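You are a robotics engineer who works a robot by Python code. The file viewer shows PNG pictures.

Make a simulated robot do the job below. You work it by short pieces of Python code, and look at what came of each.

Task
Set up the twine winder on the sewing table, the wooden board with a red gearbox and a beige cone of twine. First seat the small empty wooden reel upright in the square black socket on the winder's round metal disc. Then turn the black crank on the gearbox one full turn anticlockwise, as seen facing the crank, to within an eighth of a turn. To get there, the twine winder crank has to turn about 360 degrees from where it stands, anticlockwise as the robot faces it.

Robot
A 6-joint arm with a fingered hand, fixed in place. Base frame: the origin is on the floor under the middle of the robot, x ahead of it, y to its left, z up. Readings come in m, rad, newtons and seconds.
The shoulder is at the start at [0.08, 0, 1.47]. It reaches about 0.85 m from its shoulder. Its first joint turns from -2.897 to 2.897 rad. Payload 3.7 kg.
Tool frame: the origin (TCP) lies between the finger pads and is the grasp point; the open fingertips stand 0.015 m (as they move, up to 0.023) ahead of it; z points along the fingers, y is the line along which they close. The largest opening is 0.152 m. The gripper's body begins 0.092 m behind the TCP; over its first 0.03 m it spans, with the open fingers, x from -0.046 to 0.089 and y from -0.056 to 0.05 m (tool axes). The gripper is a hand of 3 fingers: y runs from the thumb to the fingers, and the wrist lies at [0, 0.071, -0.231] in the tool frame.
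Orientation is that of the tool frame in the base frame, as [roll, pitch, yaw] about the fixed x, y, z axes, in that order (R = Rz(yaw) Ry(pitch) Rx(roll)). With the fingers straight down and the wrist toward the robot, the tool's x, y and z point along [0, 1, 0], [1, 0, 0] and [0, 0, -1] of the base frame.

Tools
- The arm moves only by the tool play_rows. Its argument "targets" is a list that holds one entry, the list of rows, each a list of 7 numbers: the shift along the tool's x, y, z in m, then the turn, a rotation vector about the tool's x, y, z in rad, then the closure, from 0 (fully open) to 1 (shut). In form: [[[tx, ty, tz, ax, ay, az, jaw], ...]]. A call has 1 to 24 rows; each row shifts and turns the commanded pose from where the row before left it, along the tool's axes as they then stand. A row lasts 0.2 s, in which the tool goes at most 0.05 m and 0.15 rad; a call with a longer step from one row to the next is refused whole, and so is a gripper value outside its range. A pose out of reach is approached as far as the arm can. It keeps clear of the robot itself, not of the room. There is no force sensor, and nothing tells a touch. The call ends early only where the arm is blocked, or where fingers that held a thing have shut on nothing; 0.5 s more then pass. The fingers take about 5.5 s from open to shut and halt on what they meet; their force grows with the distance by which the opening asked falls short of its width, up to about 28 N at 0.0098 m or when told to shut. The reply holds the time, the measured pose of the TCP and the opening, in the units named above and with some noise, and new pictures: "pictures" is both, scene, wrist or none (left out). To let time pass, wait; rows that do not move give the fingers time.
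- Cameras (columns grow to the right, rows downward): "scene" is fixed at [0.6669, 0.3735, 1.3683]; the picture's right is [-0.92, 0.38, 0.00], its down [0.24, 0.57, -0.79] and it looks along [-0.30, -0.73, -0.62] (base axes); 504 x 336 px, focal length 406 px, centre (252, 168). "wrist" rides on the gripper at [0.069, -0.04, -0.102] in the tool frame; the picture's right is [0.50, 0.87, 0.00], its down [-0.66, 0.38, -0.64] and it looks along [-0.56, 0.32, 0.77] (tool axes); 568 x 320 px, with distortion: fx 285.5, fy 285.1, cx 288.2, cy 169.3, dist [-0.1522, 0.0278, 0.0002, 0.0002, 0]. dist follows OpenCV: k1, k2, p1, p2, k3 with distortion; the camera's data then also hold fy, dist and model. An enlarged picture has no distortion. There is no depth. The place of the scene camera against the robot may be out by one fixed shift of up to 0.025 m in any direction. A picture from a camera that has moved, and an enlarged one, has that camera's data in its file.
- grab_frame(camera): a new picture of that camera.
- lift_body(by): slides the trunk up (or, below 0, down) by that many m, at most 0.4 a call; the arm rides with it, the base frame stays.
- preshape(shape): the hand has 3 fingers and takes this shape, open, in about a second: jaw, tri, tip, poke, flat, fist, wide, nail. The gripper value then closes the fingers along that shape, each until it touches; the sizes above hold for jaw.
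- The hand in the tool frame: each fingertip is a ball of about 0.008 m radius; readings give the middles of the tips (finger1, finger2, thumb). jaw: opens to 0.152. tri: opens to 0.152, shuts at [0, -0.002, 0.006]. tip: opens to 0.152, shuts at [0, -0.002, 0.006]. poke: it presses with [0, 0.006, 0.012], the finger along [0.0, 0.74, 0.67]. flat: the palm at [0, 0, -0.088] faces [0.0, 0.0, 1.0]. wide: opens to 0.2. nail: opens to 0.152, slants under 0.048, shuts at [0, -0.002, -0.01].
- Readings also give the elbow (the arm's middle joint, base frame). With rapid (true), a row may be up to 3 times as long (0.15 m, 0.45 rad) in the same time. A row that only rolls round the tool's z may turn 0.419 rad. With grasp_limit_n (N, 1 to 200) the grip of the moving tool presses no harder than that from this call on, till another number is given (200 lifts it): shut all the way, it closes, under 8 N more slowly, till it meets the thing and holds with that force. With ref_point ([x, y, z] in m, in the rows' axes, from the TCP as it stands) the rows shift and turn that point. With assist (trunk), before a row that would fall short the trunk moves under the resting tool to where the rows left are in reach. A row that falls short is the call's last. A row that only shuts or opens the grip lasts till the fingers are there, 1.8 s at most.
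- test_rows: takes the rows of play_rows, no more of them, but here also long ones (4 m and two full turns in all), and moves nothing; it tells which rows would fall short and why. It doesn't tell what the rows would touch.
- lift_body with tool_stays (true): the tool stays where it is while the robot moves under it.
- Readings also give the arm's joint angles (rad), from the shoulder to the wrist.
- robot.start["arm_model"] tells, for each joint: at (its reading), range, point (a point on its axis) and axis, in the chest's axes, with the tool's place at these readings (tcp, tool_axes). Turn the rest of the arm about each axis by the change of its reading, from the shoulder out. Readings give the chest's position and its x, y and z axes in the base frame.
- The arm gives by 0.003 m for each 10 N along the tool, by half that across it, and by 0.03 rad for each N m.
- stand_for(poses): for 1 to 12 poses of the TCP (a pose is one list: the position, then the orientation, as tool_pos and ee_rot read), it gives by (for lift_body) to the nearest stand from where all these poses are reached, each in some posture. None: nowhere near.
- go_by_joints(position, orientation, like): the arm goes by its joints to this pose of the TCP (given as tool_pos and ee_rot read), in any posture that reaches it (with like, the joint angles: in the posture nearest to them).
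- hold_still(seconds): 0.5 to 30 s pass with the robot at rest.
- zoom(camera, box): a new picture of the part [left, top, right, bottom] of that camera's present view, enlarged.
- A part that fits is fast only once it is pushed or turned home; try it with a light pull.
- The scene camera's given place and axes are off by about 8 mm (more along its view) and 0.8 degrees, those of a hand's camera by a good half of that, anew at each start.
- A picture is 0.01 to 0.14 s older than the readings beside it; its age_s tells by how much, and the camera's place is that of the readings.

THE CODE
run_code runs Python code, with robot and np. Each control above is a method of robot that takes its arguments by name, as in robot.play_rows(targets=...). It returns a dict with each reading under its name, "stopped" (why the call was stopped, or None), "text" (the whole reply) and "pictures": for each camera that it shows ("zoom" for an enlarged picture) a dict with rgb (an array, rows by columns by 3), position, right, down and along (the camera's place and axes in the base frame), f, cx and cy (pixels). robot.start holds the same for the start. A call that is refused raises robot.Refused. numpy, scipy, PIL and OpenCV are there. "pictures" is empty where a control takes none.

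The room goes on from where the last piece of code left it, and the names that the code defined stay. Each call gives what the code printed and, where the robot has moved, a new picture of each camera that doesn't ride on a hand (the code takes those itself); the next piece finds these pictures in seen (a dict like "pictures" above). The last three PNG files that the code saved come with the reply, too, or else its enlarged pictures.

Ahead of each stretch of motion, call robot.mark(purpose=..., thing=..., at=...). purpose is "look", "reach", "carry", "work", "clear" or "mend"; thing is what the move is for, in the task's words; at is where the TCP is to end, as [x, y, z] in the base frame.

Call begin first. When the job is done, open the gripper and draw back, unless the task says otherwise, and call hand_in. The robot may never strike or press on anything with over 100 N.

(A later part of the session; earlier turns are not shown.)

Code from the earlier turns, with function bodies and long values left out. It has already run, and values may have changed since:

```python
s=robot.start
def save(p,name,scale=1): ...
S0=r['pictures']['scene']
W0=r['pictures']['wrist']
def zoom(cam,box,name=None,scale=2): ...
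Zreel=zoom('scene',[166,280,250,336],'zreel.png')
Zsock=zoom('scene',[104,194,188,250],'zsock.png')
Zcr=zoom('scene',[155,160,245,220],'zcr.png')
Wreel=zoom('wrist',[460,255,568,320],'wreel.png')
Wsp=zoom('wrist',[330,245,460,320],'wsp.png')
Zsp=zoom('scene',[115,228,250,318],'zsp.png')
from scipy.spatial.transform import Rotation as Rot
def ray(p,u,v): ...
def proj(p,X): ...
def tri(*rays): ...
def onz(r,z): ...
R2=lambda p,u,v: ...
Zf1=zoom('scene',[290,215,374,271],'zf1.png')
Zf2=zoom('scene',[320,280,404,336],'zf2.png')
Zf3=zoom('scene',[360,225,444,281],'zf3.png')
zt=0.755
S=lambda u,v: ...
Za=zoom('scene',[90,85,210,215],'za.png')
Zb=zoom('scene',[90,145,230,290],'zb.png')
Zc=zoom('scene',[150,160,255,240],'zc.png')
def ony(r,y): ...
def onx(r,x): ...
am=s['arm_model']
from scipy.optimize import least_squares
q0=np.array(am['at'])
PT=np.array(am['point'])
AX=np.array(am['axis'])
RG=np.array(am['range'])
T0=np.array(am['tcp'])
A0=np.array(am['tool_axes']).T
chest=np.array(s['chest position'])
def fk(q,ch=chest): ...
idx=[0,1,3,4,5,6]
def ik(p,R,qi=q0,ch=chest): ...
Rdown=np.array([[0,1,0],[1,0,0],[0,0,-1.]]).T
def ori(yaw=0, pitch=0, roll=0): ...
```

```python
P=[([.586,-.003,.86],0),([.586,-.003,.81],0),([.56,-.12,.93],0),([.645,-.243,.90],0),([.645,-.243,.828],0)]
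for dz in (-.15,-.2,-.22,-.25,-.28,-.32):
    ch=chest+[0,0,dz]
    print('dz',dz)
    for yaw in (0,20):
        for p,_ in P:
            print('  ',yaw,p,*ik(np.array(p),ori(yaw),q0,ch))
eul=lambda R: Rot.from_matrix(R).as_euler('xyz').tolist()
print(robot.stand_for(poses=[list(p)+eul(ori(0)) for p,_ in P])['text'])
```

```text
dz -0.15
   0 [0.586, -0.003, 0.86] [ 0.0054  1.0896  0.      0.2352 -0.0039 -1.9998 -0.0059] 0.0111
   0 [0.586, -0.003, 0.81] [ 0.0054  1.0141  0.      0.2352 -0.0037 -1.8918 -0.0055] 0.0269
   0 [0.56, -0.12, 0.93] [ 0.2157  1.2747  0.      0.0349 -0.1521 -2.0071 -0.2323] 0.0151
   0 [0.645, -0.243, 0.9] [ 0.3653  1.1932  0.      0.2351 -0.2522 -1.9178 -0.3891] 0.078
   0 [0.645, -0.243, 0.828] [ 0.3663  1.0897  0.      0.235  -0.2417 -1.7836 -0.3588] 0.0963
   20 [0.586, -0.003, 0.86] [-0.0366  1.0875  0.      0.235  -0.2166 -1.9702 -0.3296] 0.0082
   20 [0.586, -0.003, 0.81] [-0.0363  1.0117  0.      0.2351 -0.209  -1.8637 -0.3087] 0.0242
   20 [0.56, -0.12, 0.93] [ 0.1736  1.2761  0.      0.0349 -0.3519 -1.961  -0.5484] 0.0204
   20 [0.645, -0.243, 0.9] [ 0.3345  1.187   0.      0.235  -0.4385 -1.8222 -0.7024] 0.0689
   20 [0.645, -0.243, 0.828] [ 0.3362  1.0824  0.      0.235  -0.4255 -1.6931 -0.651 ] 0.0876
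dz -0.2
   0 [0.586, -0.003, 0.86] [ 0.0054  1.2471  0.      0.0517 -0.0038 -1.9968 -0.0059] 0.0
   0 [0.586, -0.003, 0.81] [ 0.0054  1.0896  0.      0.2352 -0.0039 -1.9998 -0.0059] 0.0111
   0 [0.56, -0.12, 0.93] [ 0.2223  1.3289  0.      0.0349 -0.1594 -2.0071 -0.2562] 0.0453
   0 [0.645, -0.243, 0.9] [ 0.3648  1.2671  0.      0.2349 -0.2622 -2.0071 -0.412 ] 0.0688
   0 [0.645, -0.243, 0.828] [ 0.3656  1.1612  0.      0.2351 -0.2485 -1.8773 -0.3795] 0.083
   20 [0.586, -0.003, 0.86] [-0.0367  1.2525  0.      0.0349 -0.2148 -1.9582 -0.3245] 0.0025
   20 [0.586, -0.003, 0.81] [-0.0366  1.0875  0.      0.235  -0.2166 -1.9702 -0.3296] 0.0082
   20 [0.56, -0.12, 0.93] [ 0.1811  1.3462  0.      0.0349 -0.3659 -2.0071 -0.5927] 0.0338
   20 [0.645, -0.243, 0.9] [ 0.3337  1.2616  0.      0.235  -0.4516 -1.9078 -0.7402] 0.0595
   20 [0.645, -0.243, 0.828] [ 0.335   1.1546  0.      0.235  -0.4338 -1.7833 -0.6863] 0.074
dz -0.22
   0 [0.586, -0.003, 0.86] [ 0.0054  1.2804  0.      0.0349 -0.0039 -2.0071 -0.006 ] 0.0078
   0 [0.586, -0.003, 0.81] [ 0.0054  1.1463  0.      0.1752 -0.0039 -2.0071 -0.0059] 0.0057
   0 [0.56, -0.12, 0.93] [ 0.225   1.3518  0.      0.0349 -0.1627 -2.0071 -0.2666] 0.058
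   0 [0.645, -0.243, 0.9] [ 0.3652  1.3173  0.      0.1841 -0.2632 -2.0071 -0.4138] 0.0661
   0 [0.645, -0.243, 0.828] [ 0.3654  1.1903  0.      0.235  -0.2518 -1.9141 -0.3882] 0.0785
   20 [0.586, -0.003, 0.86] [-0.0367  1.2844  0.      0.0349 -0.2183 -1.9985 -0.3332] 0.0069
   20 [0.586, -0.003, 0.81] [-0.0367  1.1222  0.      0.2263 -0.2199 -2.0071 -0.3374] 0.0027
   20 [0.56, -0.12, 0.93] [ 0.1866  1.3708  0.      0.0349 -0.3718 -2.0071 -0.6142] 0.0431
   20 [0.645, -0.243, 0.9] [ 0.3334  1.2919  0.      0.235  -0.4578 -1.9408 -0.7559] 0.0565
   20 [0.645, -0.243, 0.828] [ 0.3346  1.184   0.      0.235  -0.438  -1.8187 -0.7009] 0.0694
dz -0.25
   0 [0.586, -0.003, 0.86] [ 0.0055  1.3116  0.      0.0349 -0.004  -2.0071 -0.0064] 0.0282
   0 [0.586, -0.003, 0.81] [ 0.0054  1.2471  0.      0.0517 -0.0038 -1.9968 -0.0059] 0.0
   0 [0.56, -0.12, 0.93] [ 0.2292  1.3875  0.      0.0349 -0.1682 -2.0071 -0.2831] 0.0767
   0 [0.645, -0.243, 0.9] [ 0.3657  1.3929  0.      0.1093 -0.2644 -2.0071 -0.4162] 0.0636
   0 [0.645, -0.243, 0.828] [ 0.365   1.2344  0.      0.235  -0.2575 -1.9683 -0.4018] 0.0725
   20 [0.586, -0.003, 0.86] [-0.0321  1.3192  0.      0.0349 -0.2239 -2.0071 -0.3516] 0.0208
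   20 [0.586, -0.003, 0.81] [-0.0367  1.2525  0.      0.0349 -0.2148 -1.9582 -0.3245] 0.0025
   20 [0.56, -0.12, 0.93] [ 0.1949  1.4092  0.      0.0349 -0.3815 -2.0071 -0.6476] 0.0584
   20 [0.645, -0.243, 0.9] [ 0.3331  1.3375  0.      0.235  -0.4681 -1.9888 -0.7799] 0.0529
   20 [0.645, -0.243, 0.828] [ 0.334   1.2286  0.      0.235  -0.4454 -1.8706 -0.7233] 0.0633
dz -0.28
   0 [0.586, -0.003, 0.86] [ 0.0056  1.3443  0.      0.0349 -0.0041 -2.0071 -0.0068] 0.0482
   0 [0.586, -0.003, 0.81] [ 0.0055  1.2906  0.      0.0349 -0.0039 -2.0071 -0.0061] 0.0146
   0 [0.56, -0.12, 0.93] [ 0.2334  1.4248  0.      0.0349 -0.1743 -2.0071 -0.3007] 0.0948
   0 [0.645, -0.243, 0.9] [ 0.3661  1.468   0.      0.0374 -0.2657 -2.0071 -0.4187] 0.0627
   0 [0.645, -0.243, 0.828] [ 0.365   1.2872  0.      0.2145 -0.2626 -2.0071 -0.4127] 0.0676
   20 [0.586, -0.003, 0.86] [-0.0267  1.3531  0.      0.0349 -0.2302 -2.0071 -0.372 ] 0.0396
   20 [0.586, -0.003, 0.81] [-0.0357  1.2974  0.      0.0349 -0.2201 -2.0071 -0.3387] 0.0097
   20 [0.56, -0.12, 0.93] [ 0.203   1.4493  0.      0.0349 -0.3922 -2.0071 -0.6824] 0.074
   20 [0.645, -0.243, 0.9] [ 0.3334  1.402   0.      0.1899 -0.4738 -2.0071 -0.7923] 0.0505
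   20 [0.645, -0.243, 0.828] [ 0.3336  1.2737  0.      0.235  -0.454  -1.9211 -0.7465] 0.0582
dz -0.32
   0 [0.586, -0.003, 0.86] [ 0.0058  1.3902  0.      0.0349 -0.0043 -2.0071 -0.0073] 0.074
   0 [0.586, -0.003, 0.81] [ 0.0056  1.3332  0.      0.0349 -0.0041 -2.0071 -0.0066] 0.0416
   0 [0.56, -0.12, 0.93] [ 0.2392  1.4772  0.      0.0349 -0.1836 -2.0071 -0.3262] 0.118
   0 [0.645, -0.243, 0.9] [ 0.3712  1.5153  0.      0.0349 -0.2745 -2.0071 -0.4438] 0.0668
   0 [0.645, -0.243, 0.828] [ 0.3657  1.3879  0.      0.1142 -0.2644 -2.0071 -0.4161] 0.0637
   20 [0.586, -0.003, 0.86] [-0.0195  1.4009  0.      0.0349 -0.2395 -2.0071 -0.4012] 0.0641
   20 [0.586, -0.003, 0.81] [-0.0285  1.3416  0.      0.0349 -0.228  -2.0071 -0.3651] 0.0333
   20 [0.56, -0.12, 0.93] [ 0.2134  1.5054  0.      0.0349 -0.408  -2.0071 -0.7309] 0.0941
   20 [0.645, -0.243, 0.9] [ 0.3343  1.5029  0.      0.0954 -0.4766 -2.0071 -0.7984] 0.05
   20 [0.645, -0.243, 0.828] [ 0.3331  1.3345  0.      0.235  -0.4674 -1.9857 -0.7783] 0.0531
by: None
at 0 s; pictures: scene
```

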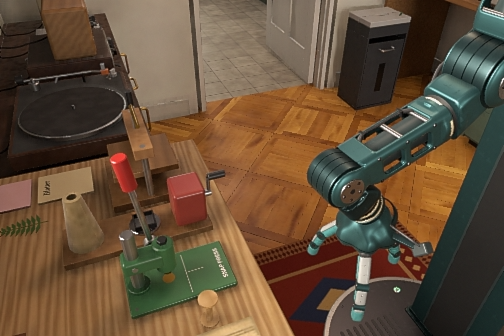

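```python
P=[[.586,-.003,.865],[.586,-.003,.81],[.535,-.12,.94],[.645,-.243,.91],[.645,-.243,.825]]
for yaw in (-150,-165):
    print('dz0',yaw,*ik(np.array(P[0]),ori(yaw),[0,.5,0,.8,0,-.8,2.3]))
for dz in (-.2,-.25,-.3):
    ch=chest+[0,0,dz]
    print('dz',dz)
    for yaw in (-135,-150,-165):
        for p in P:
            q,e=ik(np.array(p),ori(yaw),[0,.5,0,.8,0,-.8,2.3],ch)
            print('  ',yaw,p,q,e)
    for pitch in (60,75,90):
      for roll in (60,):
        q=np.array([.9,.4,0,1.,.8,-1.1,-.7]);out=[]
        for p in ([.485,-.241,.855],[.485,-.2,.813],[.485,-.241,.771],[.485,-.283,.813]):
            q,e=ik(np.array(p),ori(0,pitch,roll),q,ch); out.append(e)
        print('   crank',pitch,roll,q,out,fk(q,ch)[2][3])
```

```text
dz0 -150 [ 0.086   0.5257  0.      0.8032  0.5377 -0.8021  2.2573] 0.0
dz0 -165 [ 0.0487  0.4863  0.      0.8737  0.3065 -0.7093  2.6647] 0.0
dz -0.2
   -135 [0.586, -0.003, 0.865] [ 0.1157  0.5686  0.      1.5009  0.5283 -1.5866  2.3818] 0.0
   -135 [0.586, -0.003, 0.81] [ 0.1157  0.5217  0.      1.3692  0.5338 -1.4326  2.2913] 0.0
   -135 [0.535, -0.12, 0.94] [ 0.3969  0.624   0.      1.7175  0.6911 -1.9379  2.35  ] 0.0
   -135 [0.645, -0.243, 0.91] [ 0.5166  1.2538  0.      0.2355  0.6909 -1.336   1.7258] 0.0
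   -135 [0.645, -0.243, 0.825] [ 0.5147  1.1161  0.      0.2354  0.7212 -1.1955  1.6186] 0.0191
   -150 [0.586, -0.003, 0.865] [ 0.086   0.5331  0.      1.5665  0.3779 -1.5021  2.623 ] 0.0
   -150 [0.586, -0.003, 0.81] [ 0.086   0.4825  0.      1.438   0.3882 -1.3359  2.5553] 0.0
   -150 [0.535, -0.12, 0.94] [ 0.3752  0.5873  0.      1.7934  0.5514 -1.8533  2.5446] 0.0
   -150 [0.645, -0.243, 0.91] [ 0.5042  1.0434  0.      0.7066  0.5951 -1.3793  2.1097] 0.0
   -150 [0.645, -0.243, 0.825] [ 0.5035  1.1103  0.      0.2354  0.688  -1.0415  1.8483] 0.0063
   -165 [0.586, -0.003, 0.865] [ 0.0487  0.5106  0.      1.6075  0.1993 -1.4464  2.8753] 0.0
   -165 [0.586, -0.003, 0.81] [ 0.0487  0.4577  0.      1.4805  0.2072 -1.2702  2.8382] 0.0
   -165 [0.535, -0.12, 0.94] [ 0.343   0.559   0.      1.8515  0.3838 -1.7896  2.7419] 0.0
   -165 [0.645, -0.243, 0.91] [ 0.4837  0.9648  0.      0.8768  0.4672 -1.3179  2.4003] 0.0
   -165 [0.645, -0.243, 0.825] [ 0.4837  0.9849  0.      0.5099  0.5398 -1.0132  2.2189] 0.0
   crank 60 60 [ 0.9944  0.3394  0.      1.3614  0.8547 -1.8513 -0.0883] [0.0, 0.0, 0.0, 0.0] [ 0.1591 -0.1227  0.9598]
   crank 75 60 [ 1.0616  0.3011  0.      1.2219  1.0224 -1.7126 -0.3799] [0.0, 0.0, 0.0, 0.0] [ 0.1449 -0.1174  0.9544]
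   crank 90 60 [ 1.1     0.3409  0.      0.9267  1.2116 -1.6167 -0.7542] [0.0, 0.0, 0.0, 0.0] [ 0.146  -0.1309  0.96  ]
dz -0.25
   -135 [0.586, -0.003, 0.865] [ 0.1157  0.6329  0.      1.5863  0.5344 -1.7158  2.4579] 0.0
   -135 [0.586, -0.003, 0.81] [ 0.1157  0.5633  0.      1.4906  0.5282 -1.5732  2.374 ] 0.0
   -135 [0.535, -0.12, 0.94] [ 0.3971  0.7119  0.      1.7429  0.7265 -2.0071  2.4355] 0.0093
   -135 [0.645, -0.243, 0.91] [ 0.5167  1.1879  0.      0.5754  0.6686 -1.5498  1.8992] 0.0
   -135 [0.645, -0.243, 0.825] [ 0.5161  1.1966  0.      0.2354  0.7015 -1.2793  1.6828] 0.0068
   -150 [0.586, -0.003, 0.865] [ 0.086   0.6006  0.      1.6507  0.378  -1.6431  2.6789] 0.0
   -150 [0.586, -0.003, 0.81] [ 0.086   0.5274  0.      1.5565  0.3783 -1.4875  2.6171] 0.0
   -150 [0.535, -0.12, 0.94] [ 0.3753  0.6863  0.      1.8345  0.5781 -1.9717  2.6242] 0.0
   -150 [0.645, -0.243, 0.91] [ 0.5042  1.0781  0.      0.821   0.5843 -1.5033  2.1933] 0.0
   -150 [0.645, -0.243, 0.825] [ 0.5042  1.0498  0.      0.56    0.6155 -1.2639  2.0274] 0.0
   -165 [0.586, -0.003, 0.865] [ 0.0487  0.5802  0.      1.691   0.1978 -1.5964  2.9055] 0.0
   -165 [0.586, -0.003, 0.81] [ 0.0487  0.5047  0.      1.5975  0.1998 -1.4308  2.8721] 0.0
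   -165 [0.535, -0.12, 0.94] [ 0.343   0.6616  0.      1.8927  0.3999 -1.9225  2.7991] 0.0
   -165 [0.645, -0.243, 0.91] [ 0.4837  1.012   0.      0.9677  0.4553 -1.4415  2.4628] 0.0
   -165 [0.645, -0.243, 0.825] [ 0.4837  0.9503  0.      0.7748  0.484  -1.2142  2.3444] 0.0
   crank 60 60 [ 0.9944  0.3531  0.      1.5303  0.9044 -1.9679  0.0608] [0.0079, 0.0, 0.0, 0.0] [ 0.1615 -0.1263  0.9118]
   crank 75 60 [ 1.0616  0.2876  0.      1.4326  1.0556 -1.8129 -0.2069] [0.0, 0.0, 0.0, 0.0] [ 0.1428 -0.1136  0.9026]
   crank 90 60 [ 1.1     0.2793  0.      1.2221  1.2307 -1.6971 -0.5339] [0.0, 0.0, 0.0, 0.0] [ 0.1372 -0.1136  0.9015]
dz -0.3
   -135 [0.586, -0.003, 0.865] [ 0.1157  0.7148  0.      1.6422  0.5491 -1.8339  2.5304] 0.0
   -135 [0.586, -0.003, 0.81] [ 0.1157  0.6257  0.      1.5791  0.5334 -1.7034  2.4505] 0.0
   -135 [0.535, -0.12, 0.94] [ 0.4022  0.8025  0.      1.7129  0.765  -2.0071  2.4975] 0.0346
   -135 [0.645, -0.243, 0.91] [ 0.5167  1.2364  0.      0.6563  0.671  -1.6513  1.9795] 0.0
   -135 [0.645, -0.243, 0.825] [ 0.5167  1.1915  0.      0.4348  0.675  -1.4424  1.8136] 0.0
   -150 [0.586, -0.003, 0.865] [ 0.086   0.6857  0.      1.706   0.3852 -1.7735  2.7316] 0.0
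   -150 [0.586, -0.003, 0.81] [ 0.086   0.593   0.      1.6436  0.3776 -1.6295  2.6734] 0.0
   -150 [0.535, -0.12, 0.94] [ 0.3795  0.7827  0.      1.8165  0.61   -2.0071  2.6813] 0.0183
   -150 [0.645, -0.243, 0.91] [ 0.5042  1.1417  0.      0.8733  0.5831 -1.6     2.2571] 0.0
   -150 [0.645, -0.243, 0.825] [ 0.5042  1.0499  0.      0.7493  0.5904 -1.4201  2.1376] 0.0
   -165 [0.586, -0.003, 0.865] [ 0.0488  0.6674  0.      1.7461  0.2005 -1.7359  2.9338] 0.0
   -165 [0.586, -0.003, 0.81] [ 0.0487  0.5724  0.      1.684   0.1978 -1.5819  2.9026] 0.0
   -165 [0.535, -0.12, 0.94] [ 0.3449  0.7689  0.      1.8914  0.4225 -2.0071  2.848 ] 0.0086
   -165 [0.645, -0.243, 0.91] [ 0.4837  1.0814  0.      1.0116  0.4514 -1.5434  2.5126] 0.0
   -165 [0.645, -0.243, 0.825] [ 0.4837  0.9762  0.      0.9098  0.4625 -1.3575  2.4207] 0.0
   crank 60 60 [ 0.9822  0.3695  0.      1.656   0.9613 -2.0071  0.1944] [0.0293, 0.0053, 0.0, 0.0148] [ 0.1658 -0.1295  0.8643]
   crank 75 60 [ 1.0616  0.3038  0.      1.5988  1.1029 -1.8992 -0.0393] [0.0, 0.0, 0.0, 0.0] [ 0.1453 -0.1181  0.8547]
   crank 90 60 [ 1.1001  0.2624  0.      1.4378  1.2608 -1.7608 -0.3432] [0.0, 0.0, 0.0, 0.0] [ 0.1347 -0.1088  0.8494]
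at 0 s; pictures: none, as the robot has not moved
```

```python
cur={'p':np.array(s['tool_pos']),'R':Rot.from_euler('xyz',s['ee_rot']).as_matrix(),'j':0.0}
last=s
def mkrows(poses,p=None,R=None):
    p=cur['p'] if p is None else p; R=cur['R'] if R is None else R
    rows=[]
    for (pp,RR,j) in poses:
        t=R.T@(np.array(pp)-p); w=Rot.from_matrix(R.T@RR).as_rotvec()
        rows.append([*map(float,t),*map(float,w),float(j)]); p=np.array(pp);R=RR
    return rows
def show(r):
    print({k:r[k] for k in ('stopped','time_s','tool_pos','ee_rot','width','fingertips','joint angles','chest position') if k in r})
def play(poses,**kw):
    global last
    rows=mkrows(poses)
    r=robot.play_rows(targets=[rows],**kw); last=r
    if r['stopped']:
        print('STOPPED',r['text'])
        cur.update(p=np.array(r['tool_pos']),R=Rot.from_euler('xyz',r['ee_rot']).as_matrix(),j=poses[-1][2])
    else:
        cur.update(p=np.array(poses[-1][0]),R=poses[-1][1],j=poses[-1][2])
    show(r)
    print('err',np.array(r['tool_pos'])-poses[-1][0],Rot.from_matrix(Rot.from_euler('xyz',r['ee_rot']).as_matrix()@poses[-1][1].T).as_rotvec())
    return r
def trap(n,a=3):
    v=np.minimum(1,np.minimum(np.arange(1,n+1),np.arange(n,0,-1))/a); return np.cumsum(v)/v.sum()
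def bez(C,t):
    C=[np.array(c,float) for c in C]
    while len(C)>1: C=[(1-t)*a+t*b for a,b in zip(C,C[1:])]
    return C[0]
jw=lambda w: float(np.clip(1-w/0.152,0,1))
YAW=-160
C=[cur['p'],[0.42,0.02,0.89],[0.52,0.005,0.89],[0.586,-0.003,0.872]]
ts=trap(23,3)
path1=[(bez(C,t),ori(YAW*t),jw(0.152-(0.152-0.062)*(i+1)/23)) for i,t in enumerate(ts)]
CAMP=np.array([0.069,-0.04,-0.102])
Rt0=Rot.from_euler('xyz',s['ee_rot']).as_matrix()
CAMR=Rt0.T@np.array([W0['right'],W0['down'],W0['along']]).T
def vcam(p,R):
    c=dict(W0); M=R@CAMR; c.update(position=p+R@CAMP,right=M[:,0],down=M[:,1],along=M[:,2]); return c
q=q0
for i,(p,R,j) in enumerate(path1):
    q,e=ik(p,R,q); c=vcam(p,R)
    print(i,p,round(YAW*ts[i]),q,e,proj(c,[.645,-.243,.79]).round(),proj(c,[.49,-.241,.855]).round(),proj(c,[.586,-.003,.813]).round())
print(robot.test_rows(targets=[mkrows(path1)])['text'])
```

```text
0 [0.3323 0.0289 0.8036] -3 [-0.0792  0.137   0.      1.1686  0.0871 -1.9984  0.1309] 0.0 [391. 357.] [302. 402.] [527. 296.]
1 [0.3411 0.028  0.8117] -8 [-0.0565  0.1551  0.      1.1687  0.134  -2.0071  0.2032] 0.0025 [410. 347.] [320. 394.] [541. 274.]
2 [0.3544 0.0266 0.8229] -15 [-0.0257  0.1834  0.      1.1613  0.2056 -2.0071  0.3162] 0.0065 [437. 330.] [344. 380.] [559. 239.]
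3 [0.3677 0.0251 0.8329] -23 [ 0.0029  0.208   0.      1.1632  0.2775 -2.0071  0.4336] 0.0078 [463. 311.] [367. 367.] [573. 202.]
4 [0.3811 0.0235 0.8418] -30 [ 0.0303  0.2283  0.      1.1754  0.3485 -2.0071  0.5539] 0.0062 [488. 292.] [389. 354.] [581. 163.]
5 [0.3945 0.0219 0.8497] -38 [ 0.0574  0.2447  0.      1.1967  0.417  -2.0071  0.6758] 0.0019 [512. 271.] [409. 341.] [582. 123.]
6 [0.4078 0.0203 0.8566] -46 [ 0.0804  0.2631  0.      1.2026  0.4795 -1.9836  0.7948] 0.0 [534. 249.] [429. 328.] [576.  84.]
7 [0.4211 0.0186 0.8625] -53 [ 0.0991  0.2818  0.      1.1978  0.5346 -1.9405  0.9096] 0.0 [556. 225.] [448. 314.] [563.  47.]
8 [0.4343 0.0169 0.8675] -61 [ 0.115   0.2988  0.      1.1917  0.5821 -1.8878  1.0207] 0.0 [575. 199.] [466. 301.] [541.  14.]
9 [0.4474 0.0152 0.8717] -69 [ 0.1279  0.314   0.      1.1845  0.6217 -1.8266  1.1283] 0.0 [594. 172.] [483. 287.] [513. -14.]
10 [0.4603 0.0135 0.875 ] -76 [ 0.1379  0.3277  0.      1.1764  0.6533 -1.758   1.2328] 0.0 [613. 143.] [501. 274.] [479. -33.]
11 [0.4731 0.0118 0.8776] -84 [ 0.1448  0.3399  0.      1.1673  0.6768 -1.6828  1.3349] 0.0 [632. 111.] [518. 259.] [442. -45.]
12 [0.4857 0.0102 0.8795] -91 [ 0.1486  0.3511  0.      1.157   0.6922 -1.6019  1.4355] 0.0 [653.  75.] [536. 245.] [406. -47.]
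13 [0.4981 0.0085 0.8807] -99 [ 0.1495  0.3614  0.      1.1453  0.6994 -1.5162  1.5358] 0.0 [679.  34.] [554. 230.] [371. -42.]
14 [0.5102 0.0069 0.8813] -107 [ 0.1473  0.3715  0.      1.1315  0.6983 -1.4265  1.6371] 0.0 [717. -18.] [573. 214.] [341. -30.]
15 [0.5221 0.0053 0.8813] -114 [ 0.1422  0.3817  0.      1.115   0.6884 -1.3337  1.7409] 0.0 [776. -90.] [594. 196.] [316. -13.]
16 [0.5336 0.0037 0.8808] -122 [ 0.1343  0.3928  0.      1.0951  0.669  -1.2385  1.849 ] 0.0 [ 872. -202.] [618. 177.] [298.   7.]
17 [0.5449 0.0022 0.8798] -130 [ 0.1238  0.4052  0.      1.0708  0.6393 -1.142   1.9633] 0.0 [1034. -390.] [648. 154.] [286.  28.]
18 [0.5558 0.0008 0.8784] -137 [ 0.111   0.4199  0.      1.0409  0.5976 -1.0455  2.0864] 0.0 [1314. -732.] [691. 127.] [279.  48.]
19 [ 0.5663 -0.0005  0.8766] -145 [ 0.0961  0.4375  0.      1.0043  0.542  -0.9501  2.2212] 0.0 [ 1802. -1388.] [770.  87.] [278.  68.]
20 [ 0.5763 -0.0018  0.8744] -152 [ 0.0796  0.4589  0.      0.9592  0.4699 -0.8575  2.3715] 0.0 [ 2661. -2702.] [950.  11.] [282.  85.]
21 [ 0.5828 -0.0026  0.8728] -157 [ 0.0679  0.4759  0.      0.9234  0.4111 -0.7982  2.4823] 0.0 [ 3573. -4284.] [1225. -101.] [286.  95.]
22 [ 0.586 -0.003  0.872] -160 [ 0.0618  0.4853  0.      0.9035  0.3781 -0.7695  2.5414] 0.0 [ 4175. -5421.] [1467. -200.] [289. 100.]
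would fall short: row 3, 4 (row 3: joint 5 at its end (1 is at the shoulder); short by 0.016 m and 0.122 rad; another posture of the arm reaches the last pose; with assist the robot looks for a place from which the rows are in reach)
fingertips at the last pose, as now bent (base frame): [[0.571, -0.087, 0.865], [0.522, 0.05, 0.865], [0.665, 0.024, 0.865]]
at 0 s; pictures: scene
```

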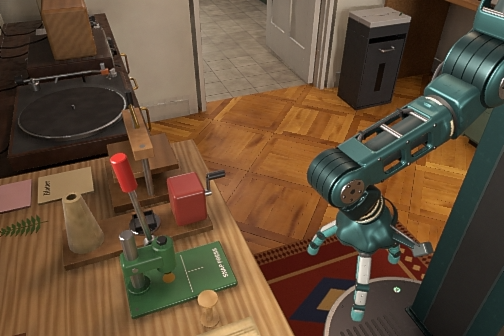

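```python
C=[cur['p'],[0.42,0.02,0.825],[0.50,0.008,0.90],[0.586,-0.003,0.872]]
path1=[(bez(C,t),ori(YAW*t),jw(0.152-(0.152-0.062)*min(1,(i+1)/20))) for i,t in enumerate(ts)]
q=q0;mx=0
for p,R,j in path1:
    q,e=ik(p,R,q); mx=max(mx,e)
t=robot.test_rows(targets=[mkrows(path1)]); print(mx,t['text'])
if 'would fall short' not in t['text'] and mx<1e-3:
    robot.mark(purpose='reach',thing='small empty wooden reel',at=[0.586,-0.003,0.812])
    r=play(path1,pictures='both')
    W1=r['pictures']['wrist']; r1=r; save(W1,'w1.png',2)
    Z=zoom('scene',[110,160,374,336],'z1.png')
```

```text
0 every row is in reach
fingertips at the last pose, as now bent (base frame): [[0.572, -0.088, 0.865], [0.522, 0.05, 0.865], [0.665, 0.024, 0.865]]
{'stopped': None, 'time_s': 5.7, 'tool_pos': [0.5866, -0.0056, 0.8707], 'ee_rot': [-3.138, 0.0, -1.223], 'width': 0.0617, 'fingertips': [[0.0343, 0.0201, 0.0059], [-0.034, 0.0205, 0.0054], [-0.0009, -0.0395, 0.0061]], 'joint angles': [0.065, 0.49, 0.0, 0.869, 0.393, -0.738, 2.522], 'chest position': [-0.0007, 0.0002, 1.4749]}
err [ 0.0006 -0.0026 -0.0013] [ 0.0012 -0.0034 -0.0013]
at 6 s; pictures: scene, w1.png, z1.png
```

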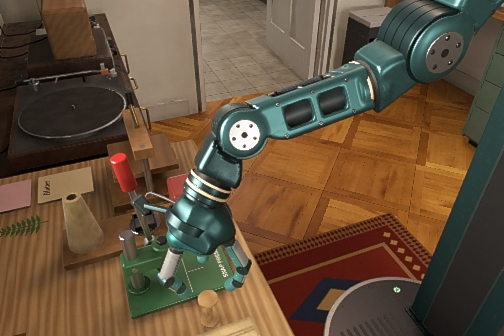

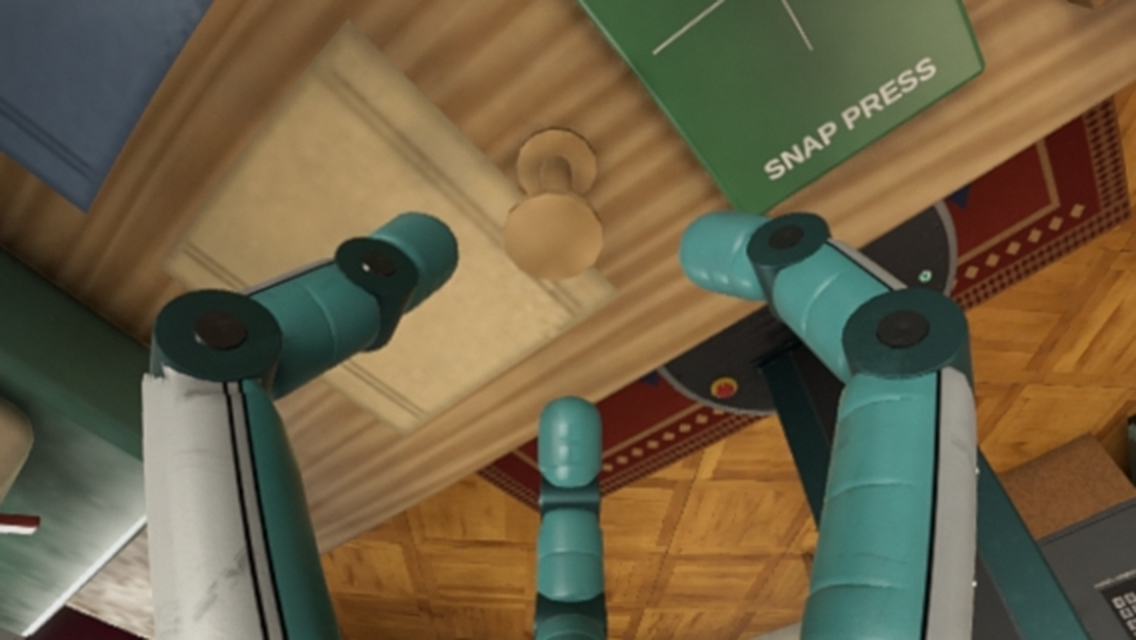

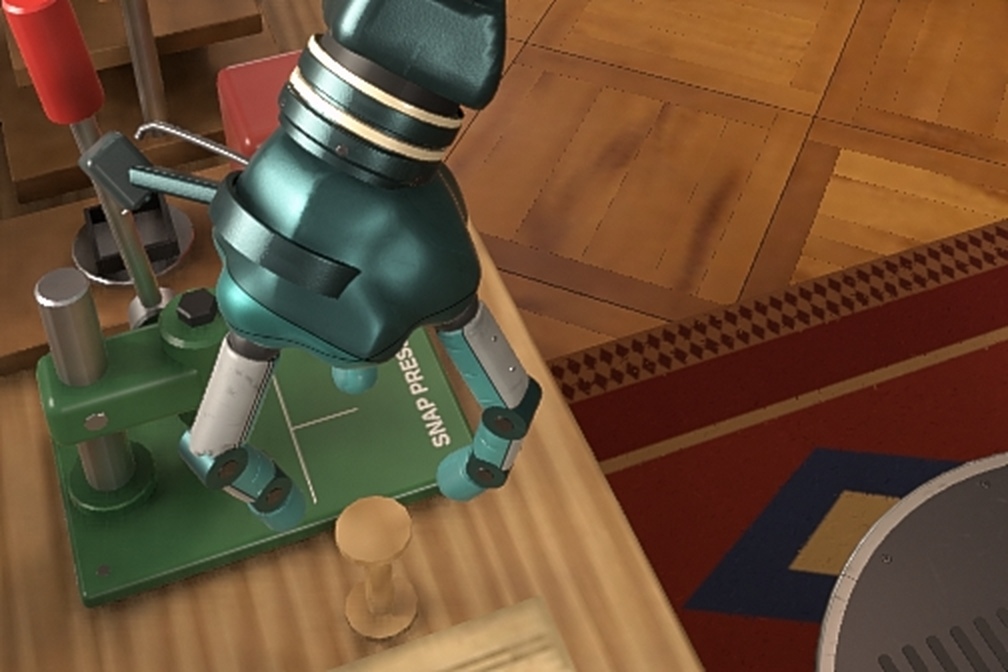

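```python
W1a=zoom('wrist',[205,55,365,145],'a.png')
W1b=zoom('wrist',[310,0,510,112],'b.png')
Z1a=zoom('scene',[150,245,270,325],'c.png')
print({a:b for a,b in W1a.items() if a!='rgb'})
print({a:b for a,b in W1.items() if a!='rgb'})
```

```text
{'position': array([ 0.6478, -0.0543,  0.9738]), 'right': array([-0.6446, -0.7644, -0.0017]), 'down': array([-0.587 ,  0.4935,  0.6419]), 'along': array([-0.4898,  0.4148, -0.7668]), 'f': 962.2, 'cx': 295.4, 'cy': 401.3, 'age_s': 0.049}
{'position': array([ 0.6478, -0.0543,  0.9738]), 'right': array([-0.6446, -0.7644, -0.0017]), 'down': array([-0.587 ,  0.4935,  0.6419]), 'along': array([-0.4898,  0.4148, -0.7668]), 'f': 285.5, 'cx': 288.2, 'cy': 169.3, 'fy': 285.1, 'dist': array([-0.1522,  0.0278,  0.0002,  0.0002,  0.    ]), 'model': 'radial', 'age_s': 0.049}
at 6 s; pictures: a.png, b.png, c.png
```

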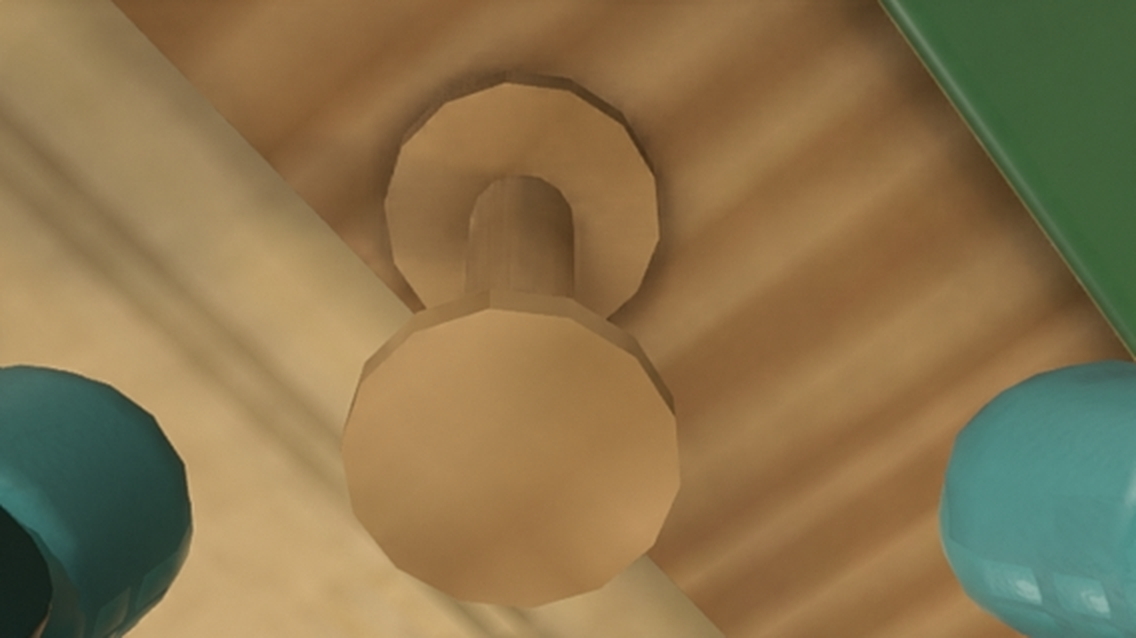

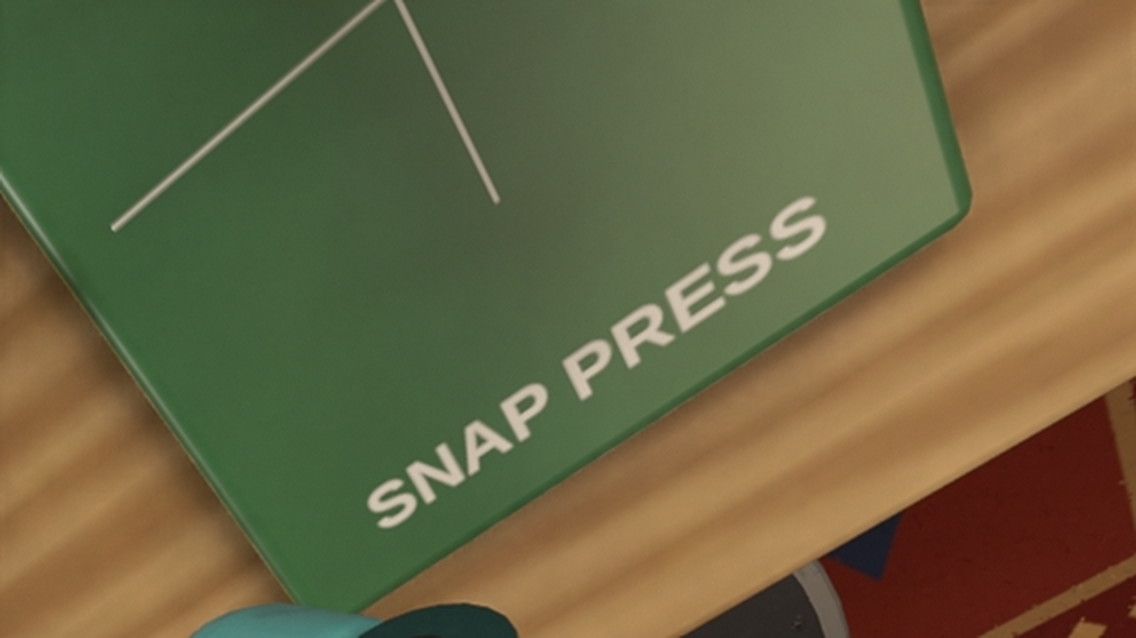

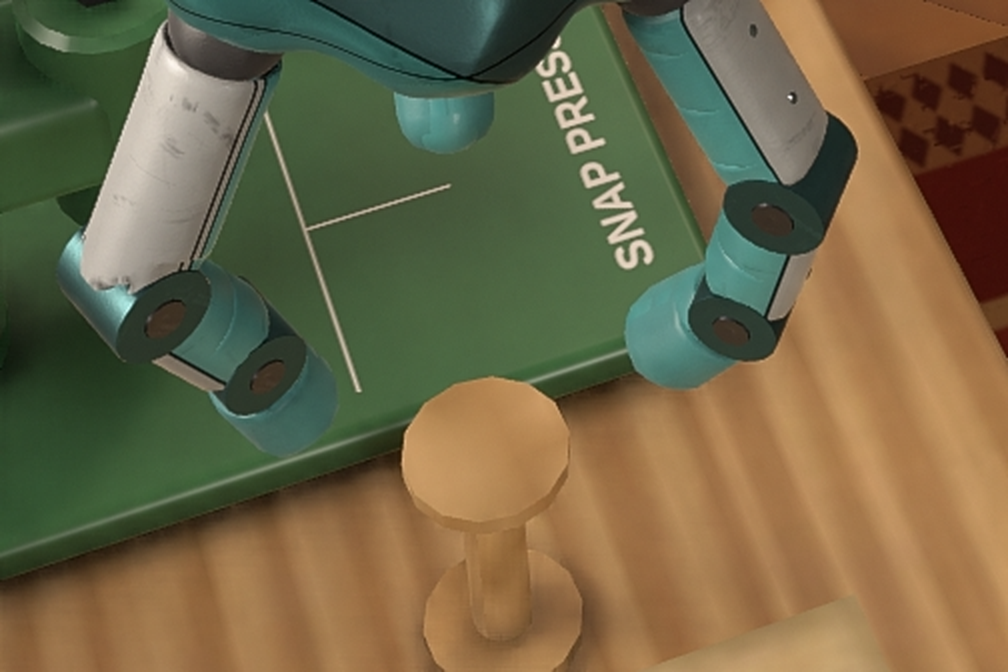

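```python
views={0:(np.array(s['tool_pos']),Rt0),1:(np.array(r1['tool_pos']),Rot.from_euler('xyz',r1['ee_rot']).as_matrix())}
# obs: (name, picture, view or None(scene), u, v, sigma px in 2x picture)
OBS=[('reeltop',Zreel,None,502,222,3),('reeltop',Wreel,0,575,483,4),('reeltop',W1a,1,511,458,3),
('reelbot',Zreel,None,527,464,4),('reelbot',W1a,1,522,217,4),
('lineL',Zsp,None,580,475,2),('lineL',W1b,1,113,229,2),('lineF',Zsp,None,661,292,2),('lineF',W1b,1,497,203,2),
('lineR',Zsp,None,489,201,2),('lineR',Wsp,0,596,610,2),
('lastS',Zsp,None,744,161,2),('lastS',Wsp,0,360,508,2),('lastS',W1b,1,799,226,2),
('firstS',Zsp,None,824,354,2),('firstS',W1b,1,393,503,2),('firstS',Wsp,0,668,336,3),
('led',Zf2,None,924,117,3),('led',W0,0,152,15,1.5),('led',W1,1,925,276,1.5),
('fab1',Z1a,None,856,594,4),('fab1',W1,1,617,293,2),('fab2',Wreel,0,757,123,3),('fab2',W1,1,349,22,2),
('bcorner',Zc,None,592,583,5),('bcorner',Wsp,0,41,555,4)]
# tool obs: (state, joint, finger, side, picture, iswrist, u, v, sigma)
FD={'f1':30,'f2':150,'th':270}
TOBS=[(1,'mid','th',1,W1,1,220,330,2),(1,'dis','th',1,W1,1,376,266,2),(1,'mid','f1',-1,W1,1,903,328,2),(1,'dis','f1',-1,W1,1,786,236,2),
(1,'mid','th',-1,Z1a,0,165,319,3),(1,'dis','th',-1,Z1a,0,268,377,3),(1,'mid','f2',1,Z1a,0,773,218,3),(1,'dis','f2',1,Z1a,0,731,331,3),
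(0,'mid','th',1,W0,1,176,331,2),(0,'dis','th',1,W0,1,203,192,2),(0,'mid','f1',-1,W0,1,964,327,2),(0,'dis','f1',-1,W0,1,930,191,2),
(0,'mid','f2',-1,Zf1,0,367,252,3),(0,'dis','f2',-1,Zf1,0,282,368,3),(0,'mid','th',1,Zf3,0,437,232,4),(0,'dis','th',1,Zf3,0,451,357,3),
(1,'tip','th',0,W1,1,416,253,6),(1,'tip','f1',0,W1,1,722,253,6),(1,'tip','f2',0,W1,1,570,426,4),
(1,'tip','th',0,Z1a,0,292,408,8),(1,'tip','f2',0,Z1a,0,670,343,8),(1,'tip','f1',0,Z1a,0,445,110,8)]
SAMEZ=[['lineL','lineF','lineR','lastS','firstS']]
SAMEXY=[('reeltop','reelbot')]
def corr(p,view,par):
    c=dict(p); M=np.array([p['right'],p['down'],p['along']]).T
    if view is None:
        d=par['sc']; pos=p['position']+M@d[:3]; M=M@Rot.from_rotvec(d[3:]).as_matrix()
    else:
        d=par['wc']; pos=p['position']+M@d[:3]; M=M@Rot.from_rotvec(d[3:]).as_matrix()
        if ('v',view) in par:
            e=par[('v',view)]; Q=Rot.from_rotvec(e[3:]).as_matrix(); t=views[view][0]
            pos=t+e[:3]+Q@(pos-t); M=Q@M
    c.update(position=pos,right=M[:,0],down=M[:,1],along=M[:,2]); return c
def toolpt(par,st,jn,f,side):
    r,z=par[(st,jn)]; a=np.radians(FD[f]); w=par['w'][0 if jn=='mid' else 1]
    return np.array([r*np.cos(a)-side*w*np.sin(a),r*np.sin(a)+side*w*np.cos(a),z])
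def solve(verbose=True):
    par={'sc':np.zeros(6),'wc':np.zeros(6),'w':np.array([.011,.01])}
    for v in views: par[('v',v)]=np.zeros(6)
    for n in dict.fromkeys(o[0] for o in OBS):
        par[n]=tri(*[R2(o[1],o[3],o[4]) for o in OBS if o[0]==n])[0]
    for o in TOBS: par[(o[0],o[1])]=np.array({'mid':[.065,-.03],'dis':[.06,-.005],'tip':[.0396,.006]}[o[1]])
    keys=list(par); sizes=[len(par[k]) for k in keys]
    def un(x): return dict(zip(keys,np.split(x,np.cumsum(sizes)[:-1])))
    def res(x,lab=False):
        P=un(x);R=[];L=[]
        for n,p,v,u,w,sg in OBS:
            R.append((proj(corr(p,v,P),P[n])*2-[u,w])/sg);L.append((n,v))
        for st,jn,f,side,p,isw,u,w,sg in TOBS:
            t,Rr=views[st]; e=P[('v',st)]
            X=t+e[:3]+Rot.from_rotvec(e[3:]).as_matrix()@Rr@toolpt(P,st,jn,f,side)
            R.append((proj(corr(p,st if isw else None,P),X)*2-[u,w])/sg);L.append((st,jn,f,isw))
        if lab: return list(zip(L,R))
        R.append(P['sc']/[.008,.008,.012,.012,.012,.012]); R.append(P['wc']/[.003,.003,.005,.007,.007,.007])
        for v in views: R.append(P[('v',v)]/[.0005,.0005,.0005,.002,.002,.002])
        R.append((P[(1,'tip')]-[.0396,.0058])/.001)
        for g in SAMEZ: R.append(np.array([P[a][2]-P[g[0]][2] for a in g[1:]])/.0003)
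        for a,b in SAMEXY: R.append((P[a]-P[b])[:2]/.0002)
        return np.concatenate(R)
    r=least_squares(res,np.concatenate([par[k] for k in keys]),x_scale=0.01,loss='soft_l1')
    P=un(r.x); sd=un(np.sqrt(np.diag(np.linalg.inv(r.jac.T@r.jac))))
    if verbose:
        print('cost',r.cost)
        for k in keys: print(k,P[k],'+-',sd[k])
        for l,e in res(r.x,True):
            if np.abs(e).max()>1.5: print('  res',l,e)
    return P
PAR=solve()
```

```text
cost 77.6048550437059
sc [ 0.0011 -0.0058 -0.019   0.0027 -0.0051 -0.0113] +- [0.0024 0.0027 0.0028 0.0033 0.0031 0.0025]
wc [ 0.0003 -0.0043 -0.011   0.0013  0.0107  0.0048] +- [0.0005 0.0011 0.0016 0.0029 0.0027 0.002 ]
w [0.0076 0.0086] +- [0.0016 0.002 ]
('v', 0) [-0.     -0.0002  0.0003  0.0005 -0.001  -0.0013] +- [0.0005 0.0005 0.0005 0.002  0.0022 0.0022]
('v', 1) [ 0.      0.0002 -0.0003 -0.0011 -0.0003  0.0001] +- [0.0005 0.0005 0.0006 0.0024 0.002  0.0019]
reeltop [0.5897 0.0018 0.8204] +- [0.0007 0.0006 0.0018]
reelbot [0.5896 0.0018 0.7639] +- [0.0007 0.0006 0.002 ]
lineL [ 0.6028 -0.0542  0.7722] +- [0.0008 0.0007 0.0019]
lineF [ 0.5696 -0.099   0.7722] +- [0.0007 0.0008 0.0019]
lineR [ 0.6025 -0.1441  0.7721] +- [0.0009 0.001  0.0019]
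lastS [ 0.5376 -0.132   0.7721] +- [0.0007 0.0008 0.0019]
firstS [ 0.5378 -0.0664  0.7722] +- [0.0007 0.0006 0.0018]
led [-0.0888 -0.1938  0.2396] +- [0.0076 0.0046 0.0112]
fab1 [0.5214 0.0213 0.7603] +- [0.0015 0.0014 0.0029]
fab2 [0.6805 0.0214 0.7611] +- [0.0012 0.0008 0.002 ]
bcorner [ 0.5217 -0.1954  0.7605] +- [0.0012 0.0018 0.0021]
(1, 'mid') [ 0.0634 -0.0459] +- [0.0016 0.0029]
(1, 'dis') [ 0.051  -0.0139] +- [0.0013 0.0049]
(0, 'mid') [ 0.071  -0.0489] +- [0.001  0.0022]
(0, 'dis') [ 0.0819 -0.0168] +- [0.0015 0.0031]
(1, 'tip') [0.0399 0.0059] +- [0.0007 0.001 ]
  res ('fab1', 1) [1.8534 0.8323]
  res (1, 'mid', 'th', 1) [10.2655  0.0108]
  res (1, 'dis', 'th', 1) [-0.3958 -9.4078]
  res (1, 'mid', 'f1', 1) [10.3287 -1.1325]
  res (1, 'dis', 'f1', 1) [-0.6518  4.6839]
  res (1, 'mid', 'th', 0) [ 2.0072 -1.0402]
  res (1, 'dis', 'th', 0) [-3.6705  5.8491]
  res (1, 'mid', 'f2', 0) [ 3.4852 -0.7335]
  res (1, 'dis', 'f2', 0) [-5.1644 -4.4833]
  res (0, 'mid', 'th', 1) [-3.9275  0.028 ]
  res (0, 'mid', 'f1', 1) [-1.9478 -0.2431]
  res (0, 'dis', 'f1', 1) [-1.5393 -0.0249]
  res (1, 'tip', 'th', 1) [ 2.4922 -0.3749]
  res (1, 'tip', 'f2', 1) [ 1.9971 -0.8885]
  res (1, 'tip', 'th', 0) [ 0.0953 -1.5167]
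at 6 s; pictures: none, as the robot has not moved
```

```python
TIPS={0:np.array(s['fingertips']),1:np.array(r1['fingertips'])}
def toolpt(par,st,jn,f,side):
    a=np.radians(FD[f])
    if jn=='tip':
        d=par['tipoff']; return TIPS[st][['f1','f2','th'].index(f)]+[d[0]*np.cos(a),d[0]*np.sin(a),d[1]]
    r,z=par[(st,jn,f=='th')]; w=par['w'][0 if jn=='mid' else 1]
    return np.array([r*np.cos(a)-side*w*np.sin(a),r*np.sin(a)+side*w*np.cos(a),z])
EXTRA=[]
def solve(verbose=True):
    par={'sc':np.zeros(6),'wc':np.zeros(6),'w':np.array([.011,.01]),'tipoff':np.zeros(2)}
    for v in views: par[('v',v)]=np.zeros(6)
    for n in dict.fromkeys(o[0] for o in OBS):
        par[n]=tri(*[R2(o[1],o[3],o[4]) for o in OBS if o[0]==n])[0]
    for o in TOBS:
        if o[1]!='tip': par[(o[0],o[1],o[2]=='th')]=np.array({'mid':[.065,-.04],'dis':[.06,-.015]}[o[1]])
    keys=list(par); sizes=[len(par[k]) for k in keys]
    def un(x): return dict(zip(keys,np.split(x,np.cumsum(sizes)[:-1])))
    def res(x,lab=False):
        P=un(x);R=[];L=[]
        for n,p,v,u,w,sg in OBS:
            R.append((proj(corr(p,v,P),P[n])*2-[u,w])/sg);L.append((n,v))
        for st,jn,f,side,p,isw,u,w,sg in TOBS:
            t,Rr=views[st]; e=P[('v',st)]
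            X=t+e[:3]+Rot.from_rotvec(e[3:]).as_matrix()@Rr@toolpt(P,st,jn,f,side)
            R.append((proj(corr(p,st if isw else None,P),X)*2-[u,w])/sg/1.5);L.append((st,jn,f,isw))
        if lab: return list(zip(L,R))
        R.append(P['sc']/[.008,.008,.012,.012,.012,.012]); R.append(P['wc']/[.003,.003,.005,.007,.007,.007])
        for v in views: R.append(P[('v',v)]/[.0005,.0005,.0005,.002,.002,.002])
        R.append(P['tipoff']/.001)
        for g in SAMEZ: R.append(np.array([P[a][2]-P[g[0]][2] for a in g[1:]])/.0003)
        for a,b in SAMEXY: R.append((P[a]-P[b])[:2]/.0002)
        for f in EXTRA: R.append(np.atleast_1d(f(P)))
        return np.concatenate(R)
    r=least_squares(res,np.concatenate([par[k] for k in keys]),x_scale=0.01,loss='soft_l1')
    P=un(r.x); sd=un(np.sqrt(np.diag(np.linalg.inv(r.jac.T@r.jac))))
    if verbose:
        print('cost',r.cost)
        for k in keys: print(k,P[k],'+-',sd[k])
        for l,e in res(r.x,True):
            if np.abs(e).max()>1.5: print('  res',l,e)
    return P
PAR=solve()
SC=lambda p,u,v: R2(corr(p,None,PAR),u,v)
zt=PAR['bcorner'][2]
c=corr(W1a,1,PAR)
print('flange dia',np.linalg.norm(onz(R2(c,343,440),PAR['reeltop'][2])-onz(R2(c,681,480),PAR['reeltop'][2])),np.linalg.norm(onz(R2(c,385,205),PAR['reelbot'][2])-onz(R2(c,659,235),PAR['reelbot'][2])))
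e=onz(R2(c,490,309),PAR['reeltop'][2]); print('flange edge',e,onx(R2(c,490,289),e[0]))
print('flower base corner',onz(SC(Za,323,662),zt))
```

```text
cost 17.59899789272719
sc [-0.0023 -0.0031 -0.0159  0.0059  0.0001 -0.0086] +- [0.002  0.003  0.004  0.0033 0.0031 0.003 ]
wc [ 0.0014 -0.0044 -0.0112 -0.0001  0.0073  0.0085] +- [0.0009 0.0013 0.0017 0.0032 0.0029 0.0033]
w [0.0087 0.0076] +- [0.0009 0.0013]
tipoff [0.0004 0.    ] +- [0.0008 0.001 ]
('v', 0) [ 0.     -0.0001  0.0002  0.0003 -0.0005 -0.0012] +- [0.0005 0.0005 0.0005 0.002  0.002  0.0022]
('v', 1) [-0.      0.0001 -0.0002 -0.0009 -0.0006  0.0008] +- [0.0005 0.0005 0.0005 0.0022 0.002  0.002 ]
reeltop [0.5894 0.0012 0.8208] +- [0.0009 0.0006 0.002 ]
reelbot [0.5893 0.0012 0.7648] +- [0.0009 0.0006 0.0022]
lineL [ 0.6021 -0.0548  0.7729] +- [0.001  0.0007 0.002 ]
lineF [ 0.5688 -0.0993  0.7729] +- [0.001  0.0007 0.002 ]
lineR [ 0.6014 -0.1444  0.7728] +- [0.0012 0.001  0.0021]
lastS [ 0.5369 -0.1321  0.7728] +- [0.0009 0.0008 0.002 ]
firstS [ 0.5373 -0.0666  0.7728] +- [0.0008 0.0006 0.002 ]
led [-0.0866 -0.1903  0.2458] +- [0.0077 0.0051 0.0116]
fab1 [0.5217 0.021  0.7616] +- [0.0014 0.0013 0.0029]
fab2 [0.68   0.0203 0.7616] +- [0.0014 0.001  0.0021]
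bcorner [ 0.5206 -0.1951  0.7613] +- [0.0014 0.0018 0.0023]
(1, 'mid', True) [ 0.0651 -0.048 ] +- [0.0009 0.0022]
(1, 'dis', True) [ 0.0486 -0.017 ] +- [0.001  0.0026]
(1, 'mid', False) [ 0.061  -0.0462] +- [0.0005 0.0021]
(1, 'dis', False) [ 0.0529 -0.0104] +- [0.0006 0.0027]
(0, 'mid', True) [ 0.0693 -0.0489] +- [0.001  0.0022]
(0, 'dis', True) [ 0.0824 -0.0144] +- [0.0013 0.0027]
(0, 'mid', False) [ 0.0713 -0.0507] +- [0.0006 0.0021]
(0, 'dis', False) [ 0.0827 -0.0165] +- [0.001  0.0027]
  res ('fab1', 1) [1.5389 0.7833]
flange dia 0.03177623018641345 0.0318998928108387
flange edge [ 0.6019 -0.0075  0.8208] [ 0.6019 -0.0074  0.8165]
flower base corner [ 0.7032 -0.321   0.7613]
at 6 s; pictures: none, as the robot has not moved
```

```python
print('board top',ony(SC(Zc,590,545),-0.1951))
zb=0.776
print('board edges',onz(SC(Zc,100,390),zb),onz(SC(Zb,53,397),zb),onz(SC(Zb,60,553),zb),onz(SC(Zb,67,579),zt))
print('gear bottom',onz(SC(Zc,305,560),zb),onz(SC(Zc,545,500),zb))
print('gear top',ony(SC(Zc,272,325),-0.215),ony(SC(Zc,520,262),-0.213))
yc=-0.243
print('shaft end',ony(SC(Zcr,630,360),yc),'handle root',ony(SC(Zcr,595,189),yc),'handle end',ony(SC(Zcr,777,147),yc))
print('lever pivot',ony(SC(Zb,462,455),-0.128),'handle bottom',ony(SC(Zb,365,195),-0.128),'top',ony(SC(Zb,312,62),-0.128))
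print('snap col top',ony(SC(Zb,348,416),-0.100),'ram top',ony(SC(Zb,512,437),-0.100))
print('flower base top',ony(SC(Za,315,634),-0.321))
print('flower post base',onz(SC(Za,511,567),0.776))
print('flower post top',ony(SC(Za,464,316),-0.333),'beam corner',ony(SC(Za,419,346),-0.32),ony(SC(Za,519,326),-0.32),ony(SC(Za,428,391),-0.32))
print('cone top',ony(SC(Zb,94,240),-0.249))
for z in (0.79,0.795):
    c=[onz(SC(Zsock,*q),z) for q in [(335,248),(582,187),(630,347),(372,412)]]
    print(z,np.mean(c,0),[round(np.linalg.norm(c[i]-c[(i+1)%4]),4) for i in range(4)])
print(ony(SC(Zsock,637,392),c[2][1]))
Zd=zoom('scene',[100,85,190,165],'a.png')
```

```text
board top [ 0.5203 -0.1951  0.7749]
board edges [ 0.6208 -0.2938  0.776 ] [ 0.807  -0.2913  0.776 ] [ 0.8076 -0.1996  0.776 ] [ 0.8088 -0.1987  0.7613]
gear bottom [ 0.5867 -0.215   0.776 ] [ 0.5262 -0.213   0.776 ]
gear top [ 0.5863 -0.215   0.8528] [ 0.5274 -0.213   0.8546]
shaft end [ 0.5057 -0.243   0.8209] handle root [ 0.5099 -0.243   0.8632] handle end [ 0.4751 -0.243   0.8627]
lever pivot [ 0.6511 -0.128   0.843 ] handle bottom [ 0.664  -0.128   0.9752] top [ 0.6705 -0.128   1.0316]
snap col top [ 0.686 -0.1    0.906] ram top [ 0.6341 -0.1     0.8744]
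flower base top [ 0.7033 -0.321   0.7774]
flower post base [ 0.6194 -0.3345  0.776 ]
flower post top [ 0.619  -0.333   0.9088] beam corner [ 0.6387 -0.32    0.908 ] [ 0.6001 -0.32    0.9075] [ 0.6389 -0.32    0.8864]
cone top [ 0.7643 -0.249   0.8883]
0.79 [ 0.6491 -0.2495  0.79  ] [np.float64(0.0424), np.float64(0.0419), np.float64(0.0428), np.float64(0.0416)]
0.795 [ 0.6493 -0.2441  0.795 ] [np.float64(0.0421), np.float64(0.0415), np.float64(0.0424), np.float64(0.0412)]
[ 0.6285 -0.223   0.7844]
at 6 s; pictures: a.png
```

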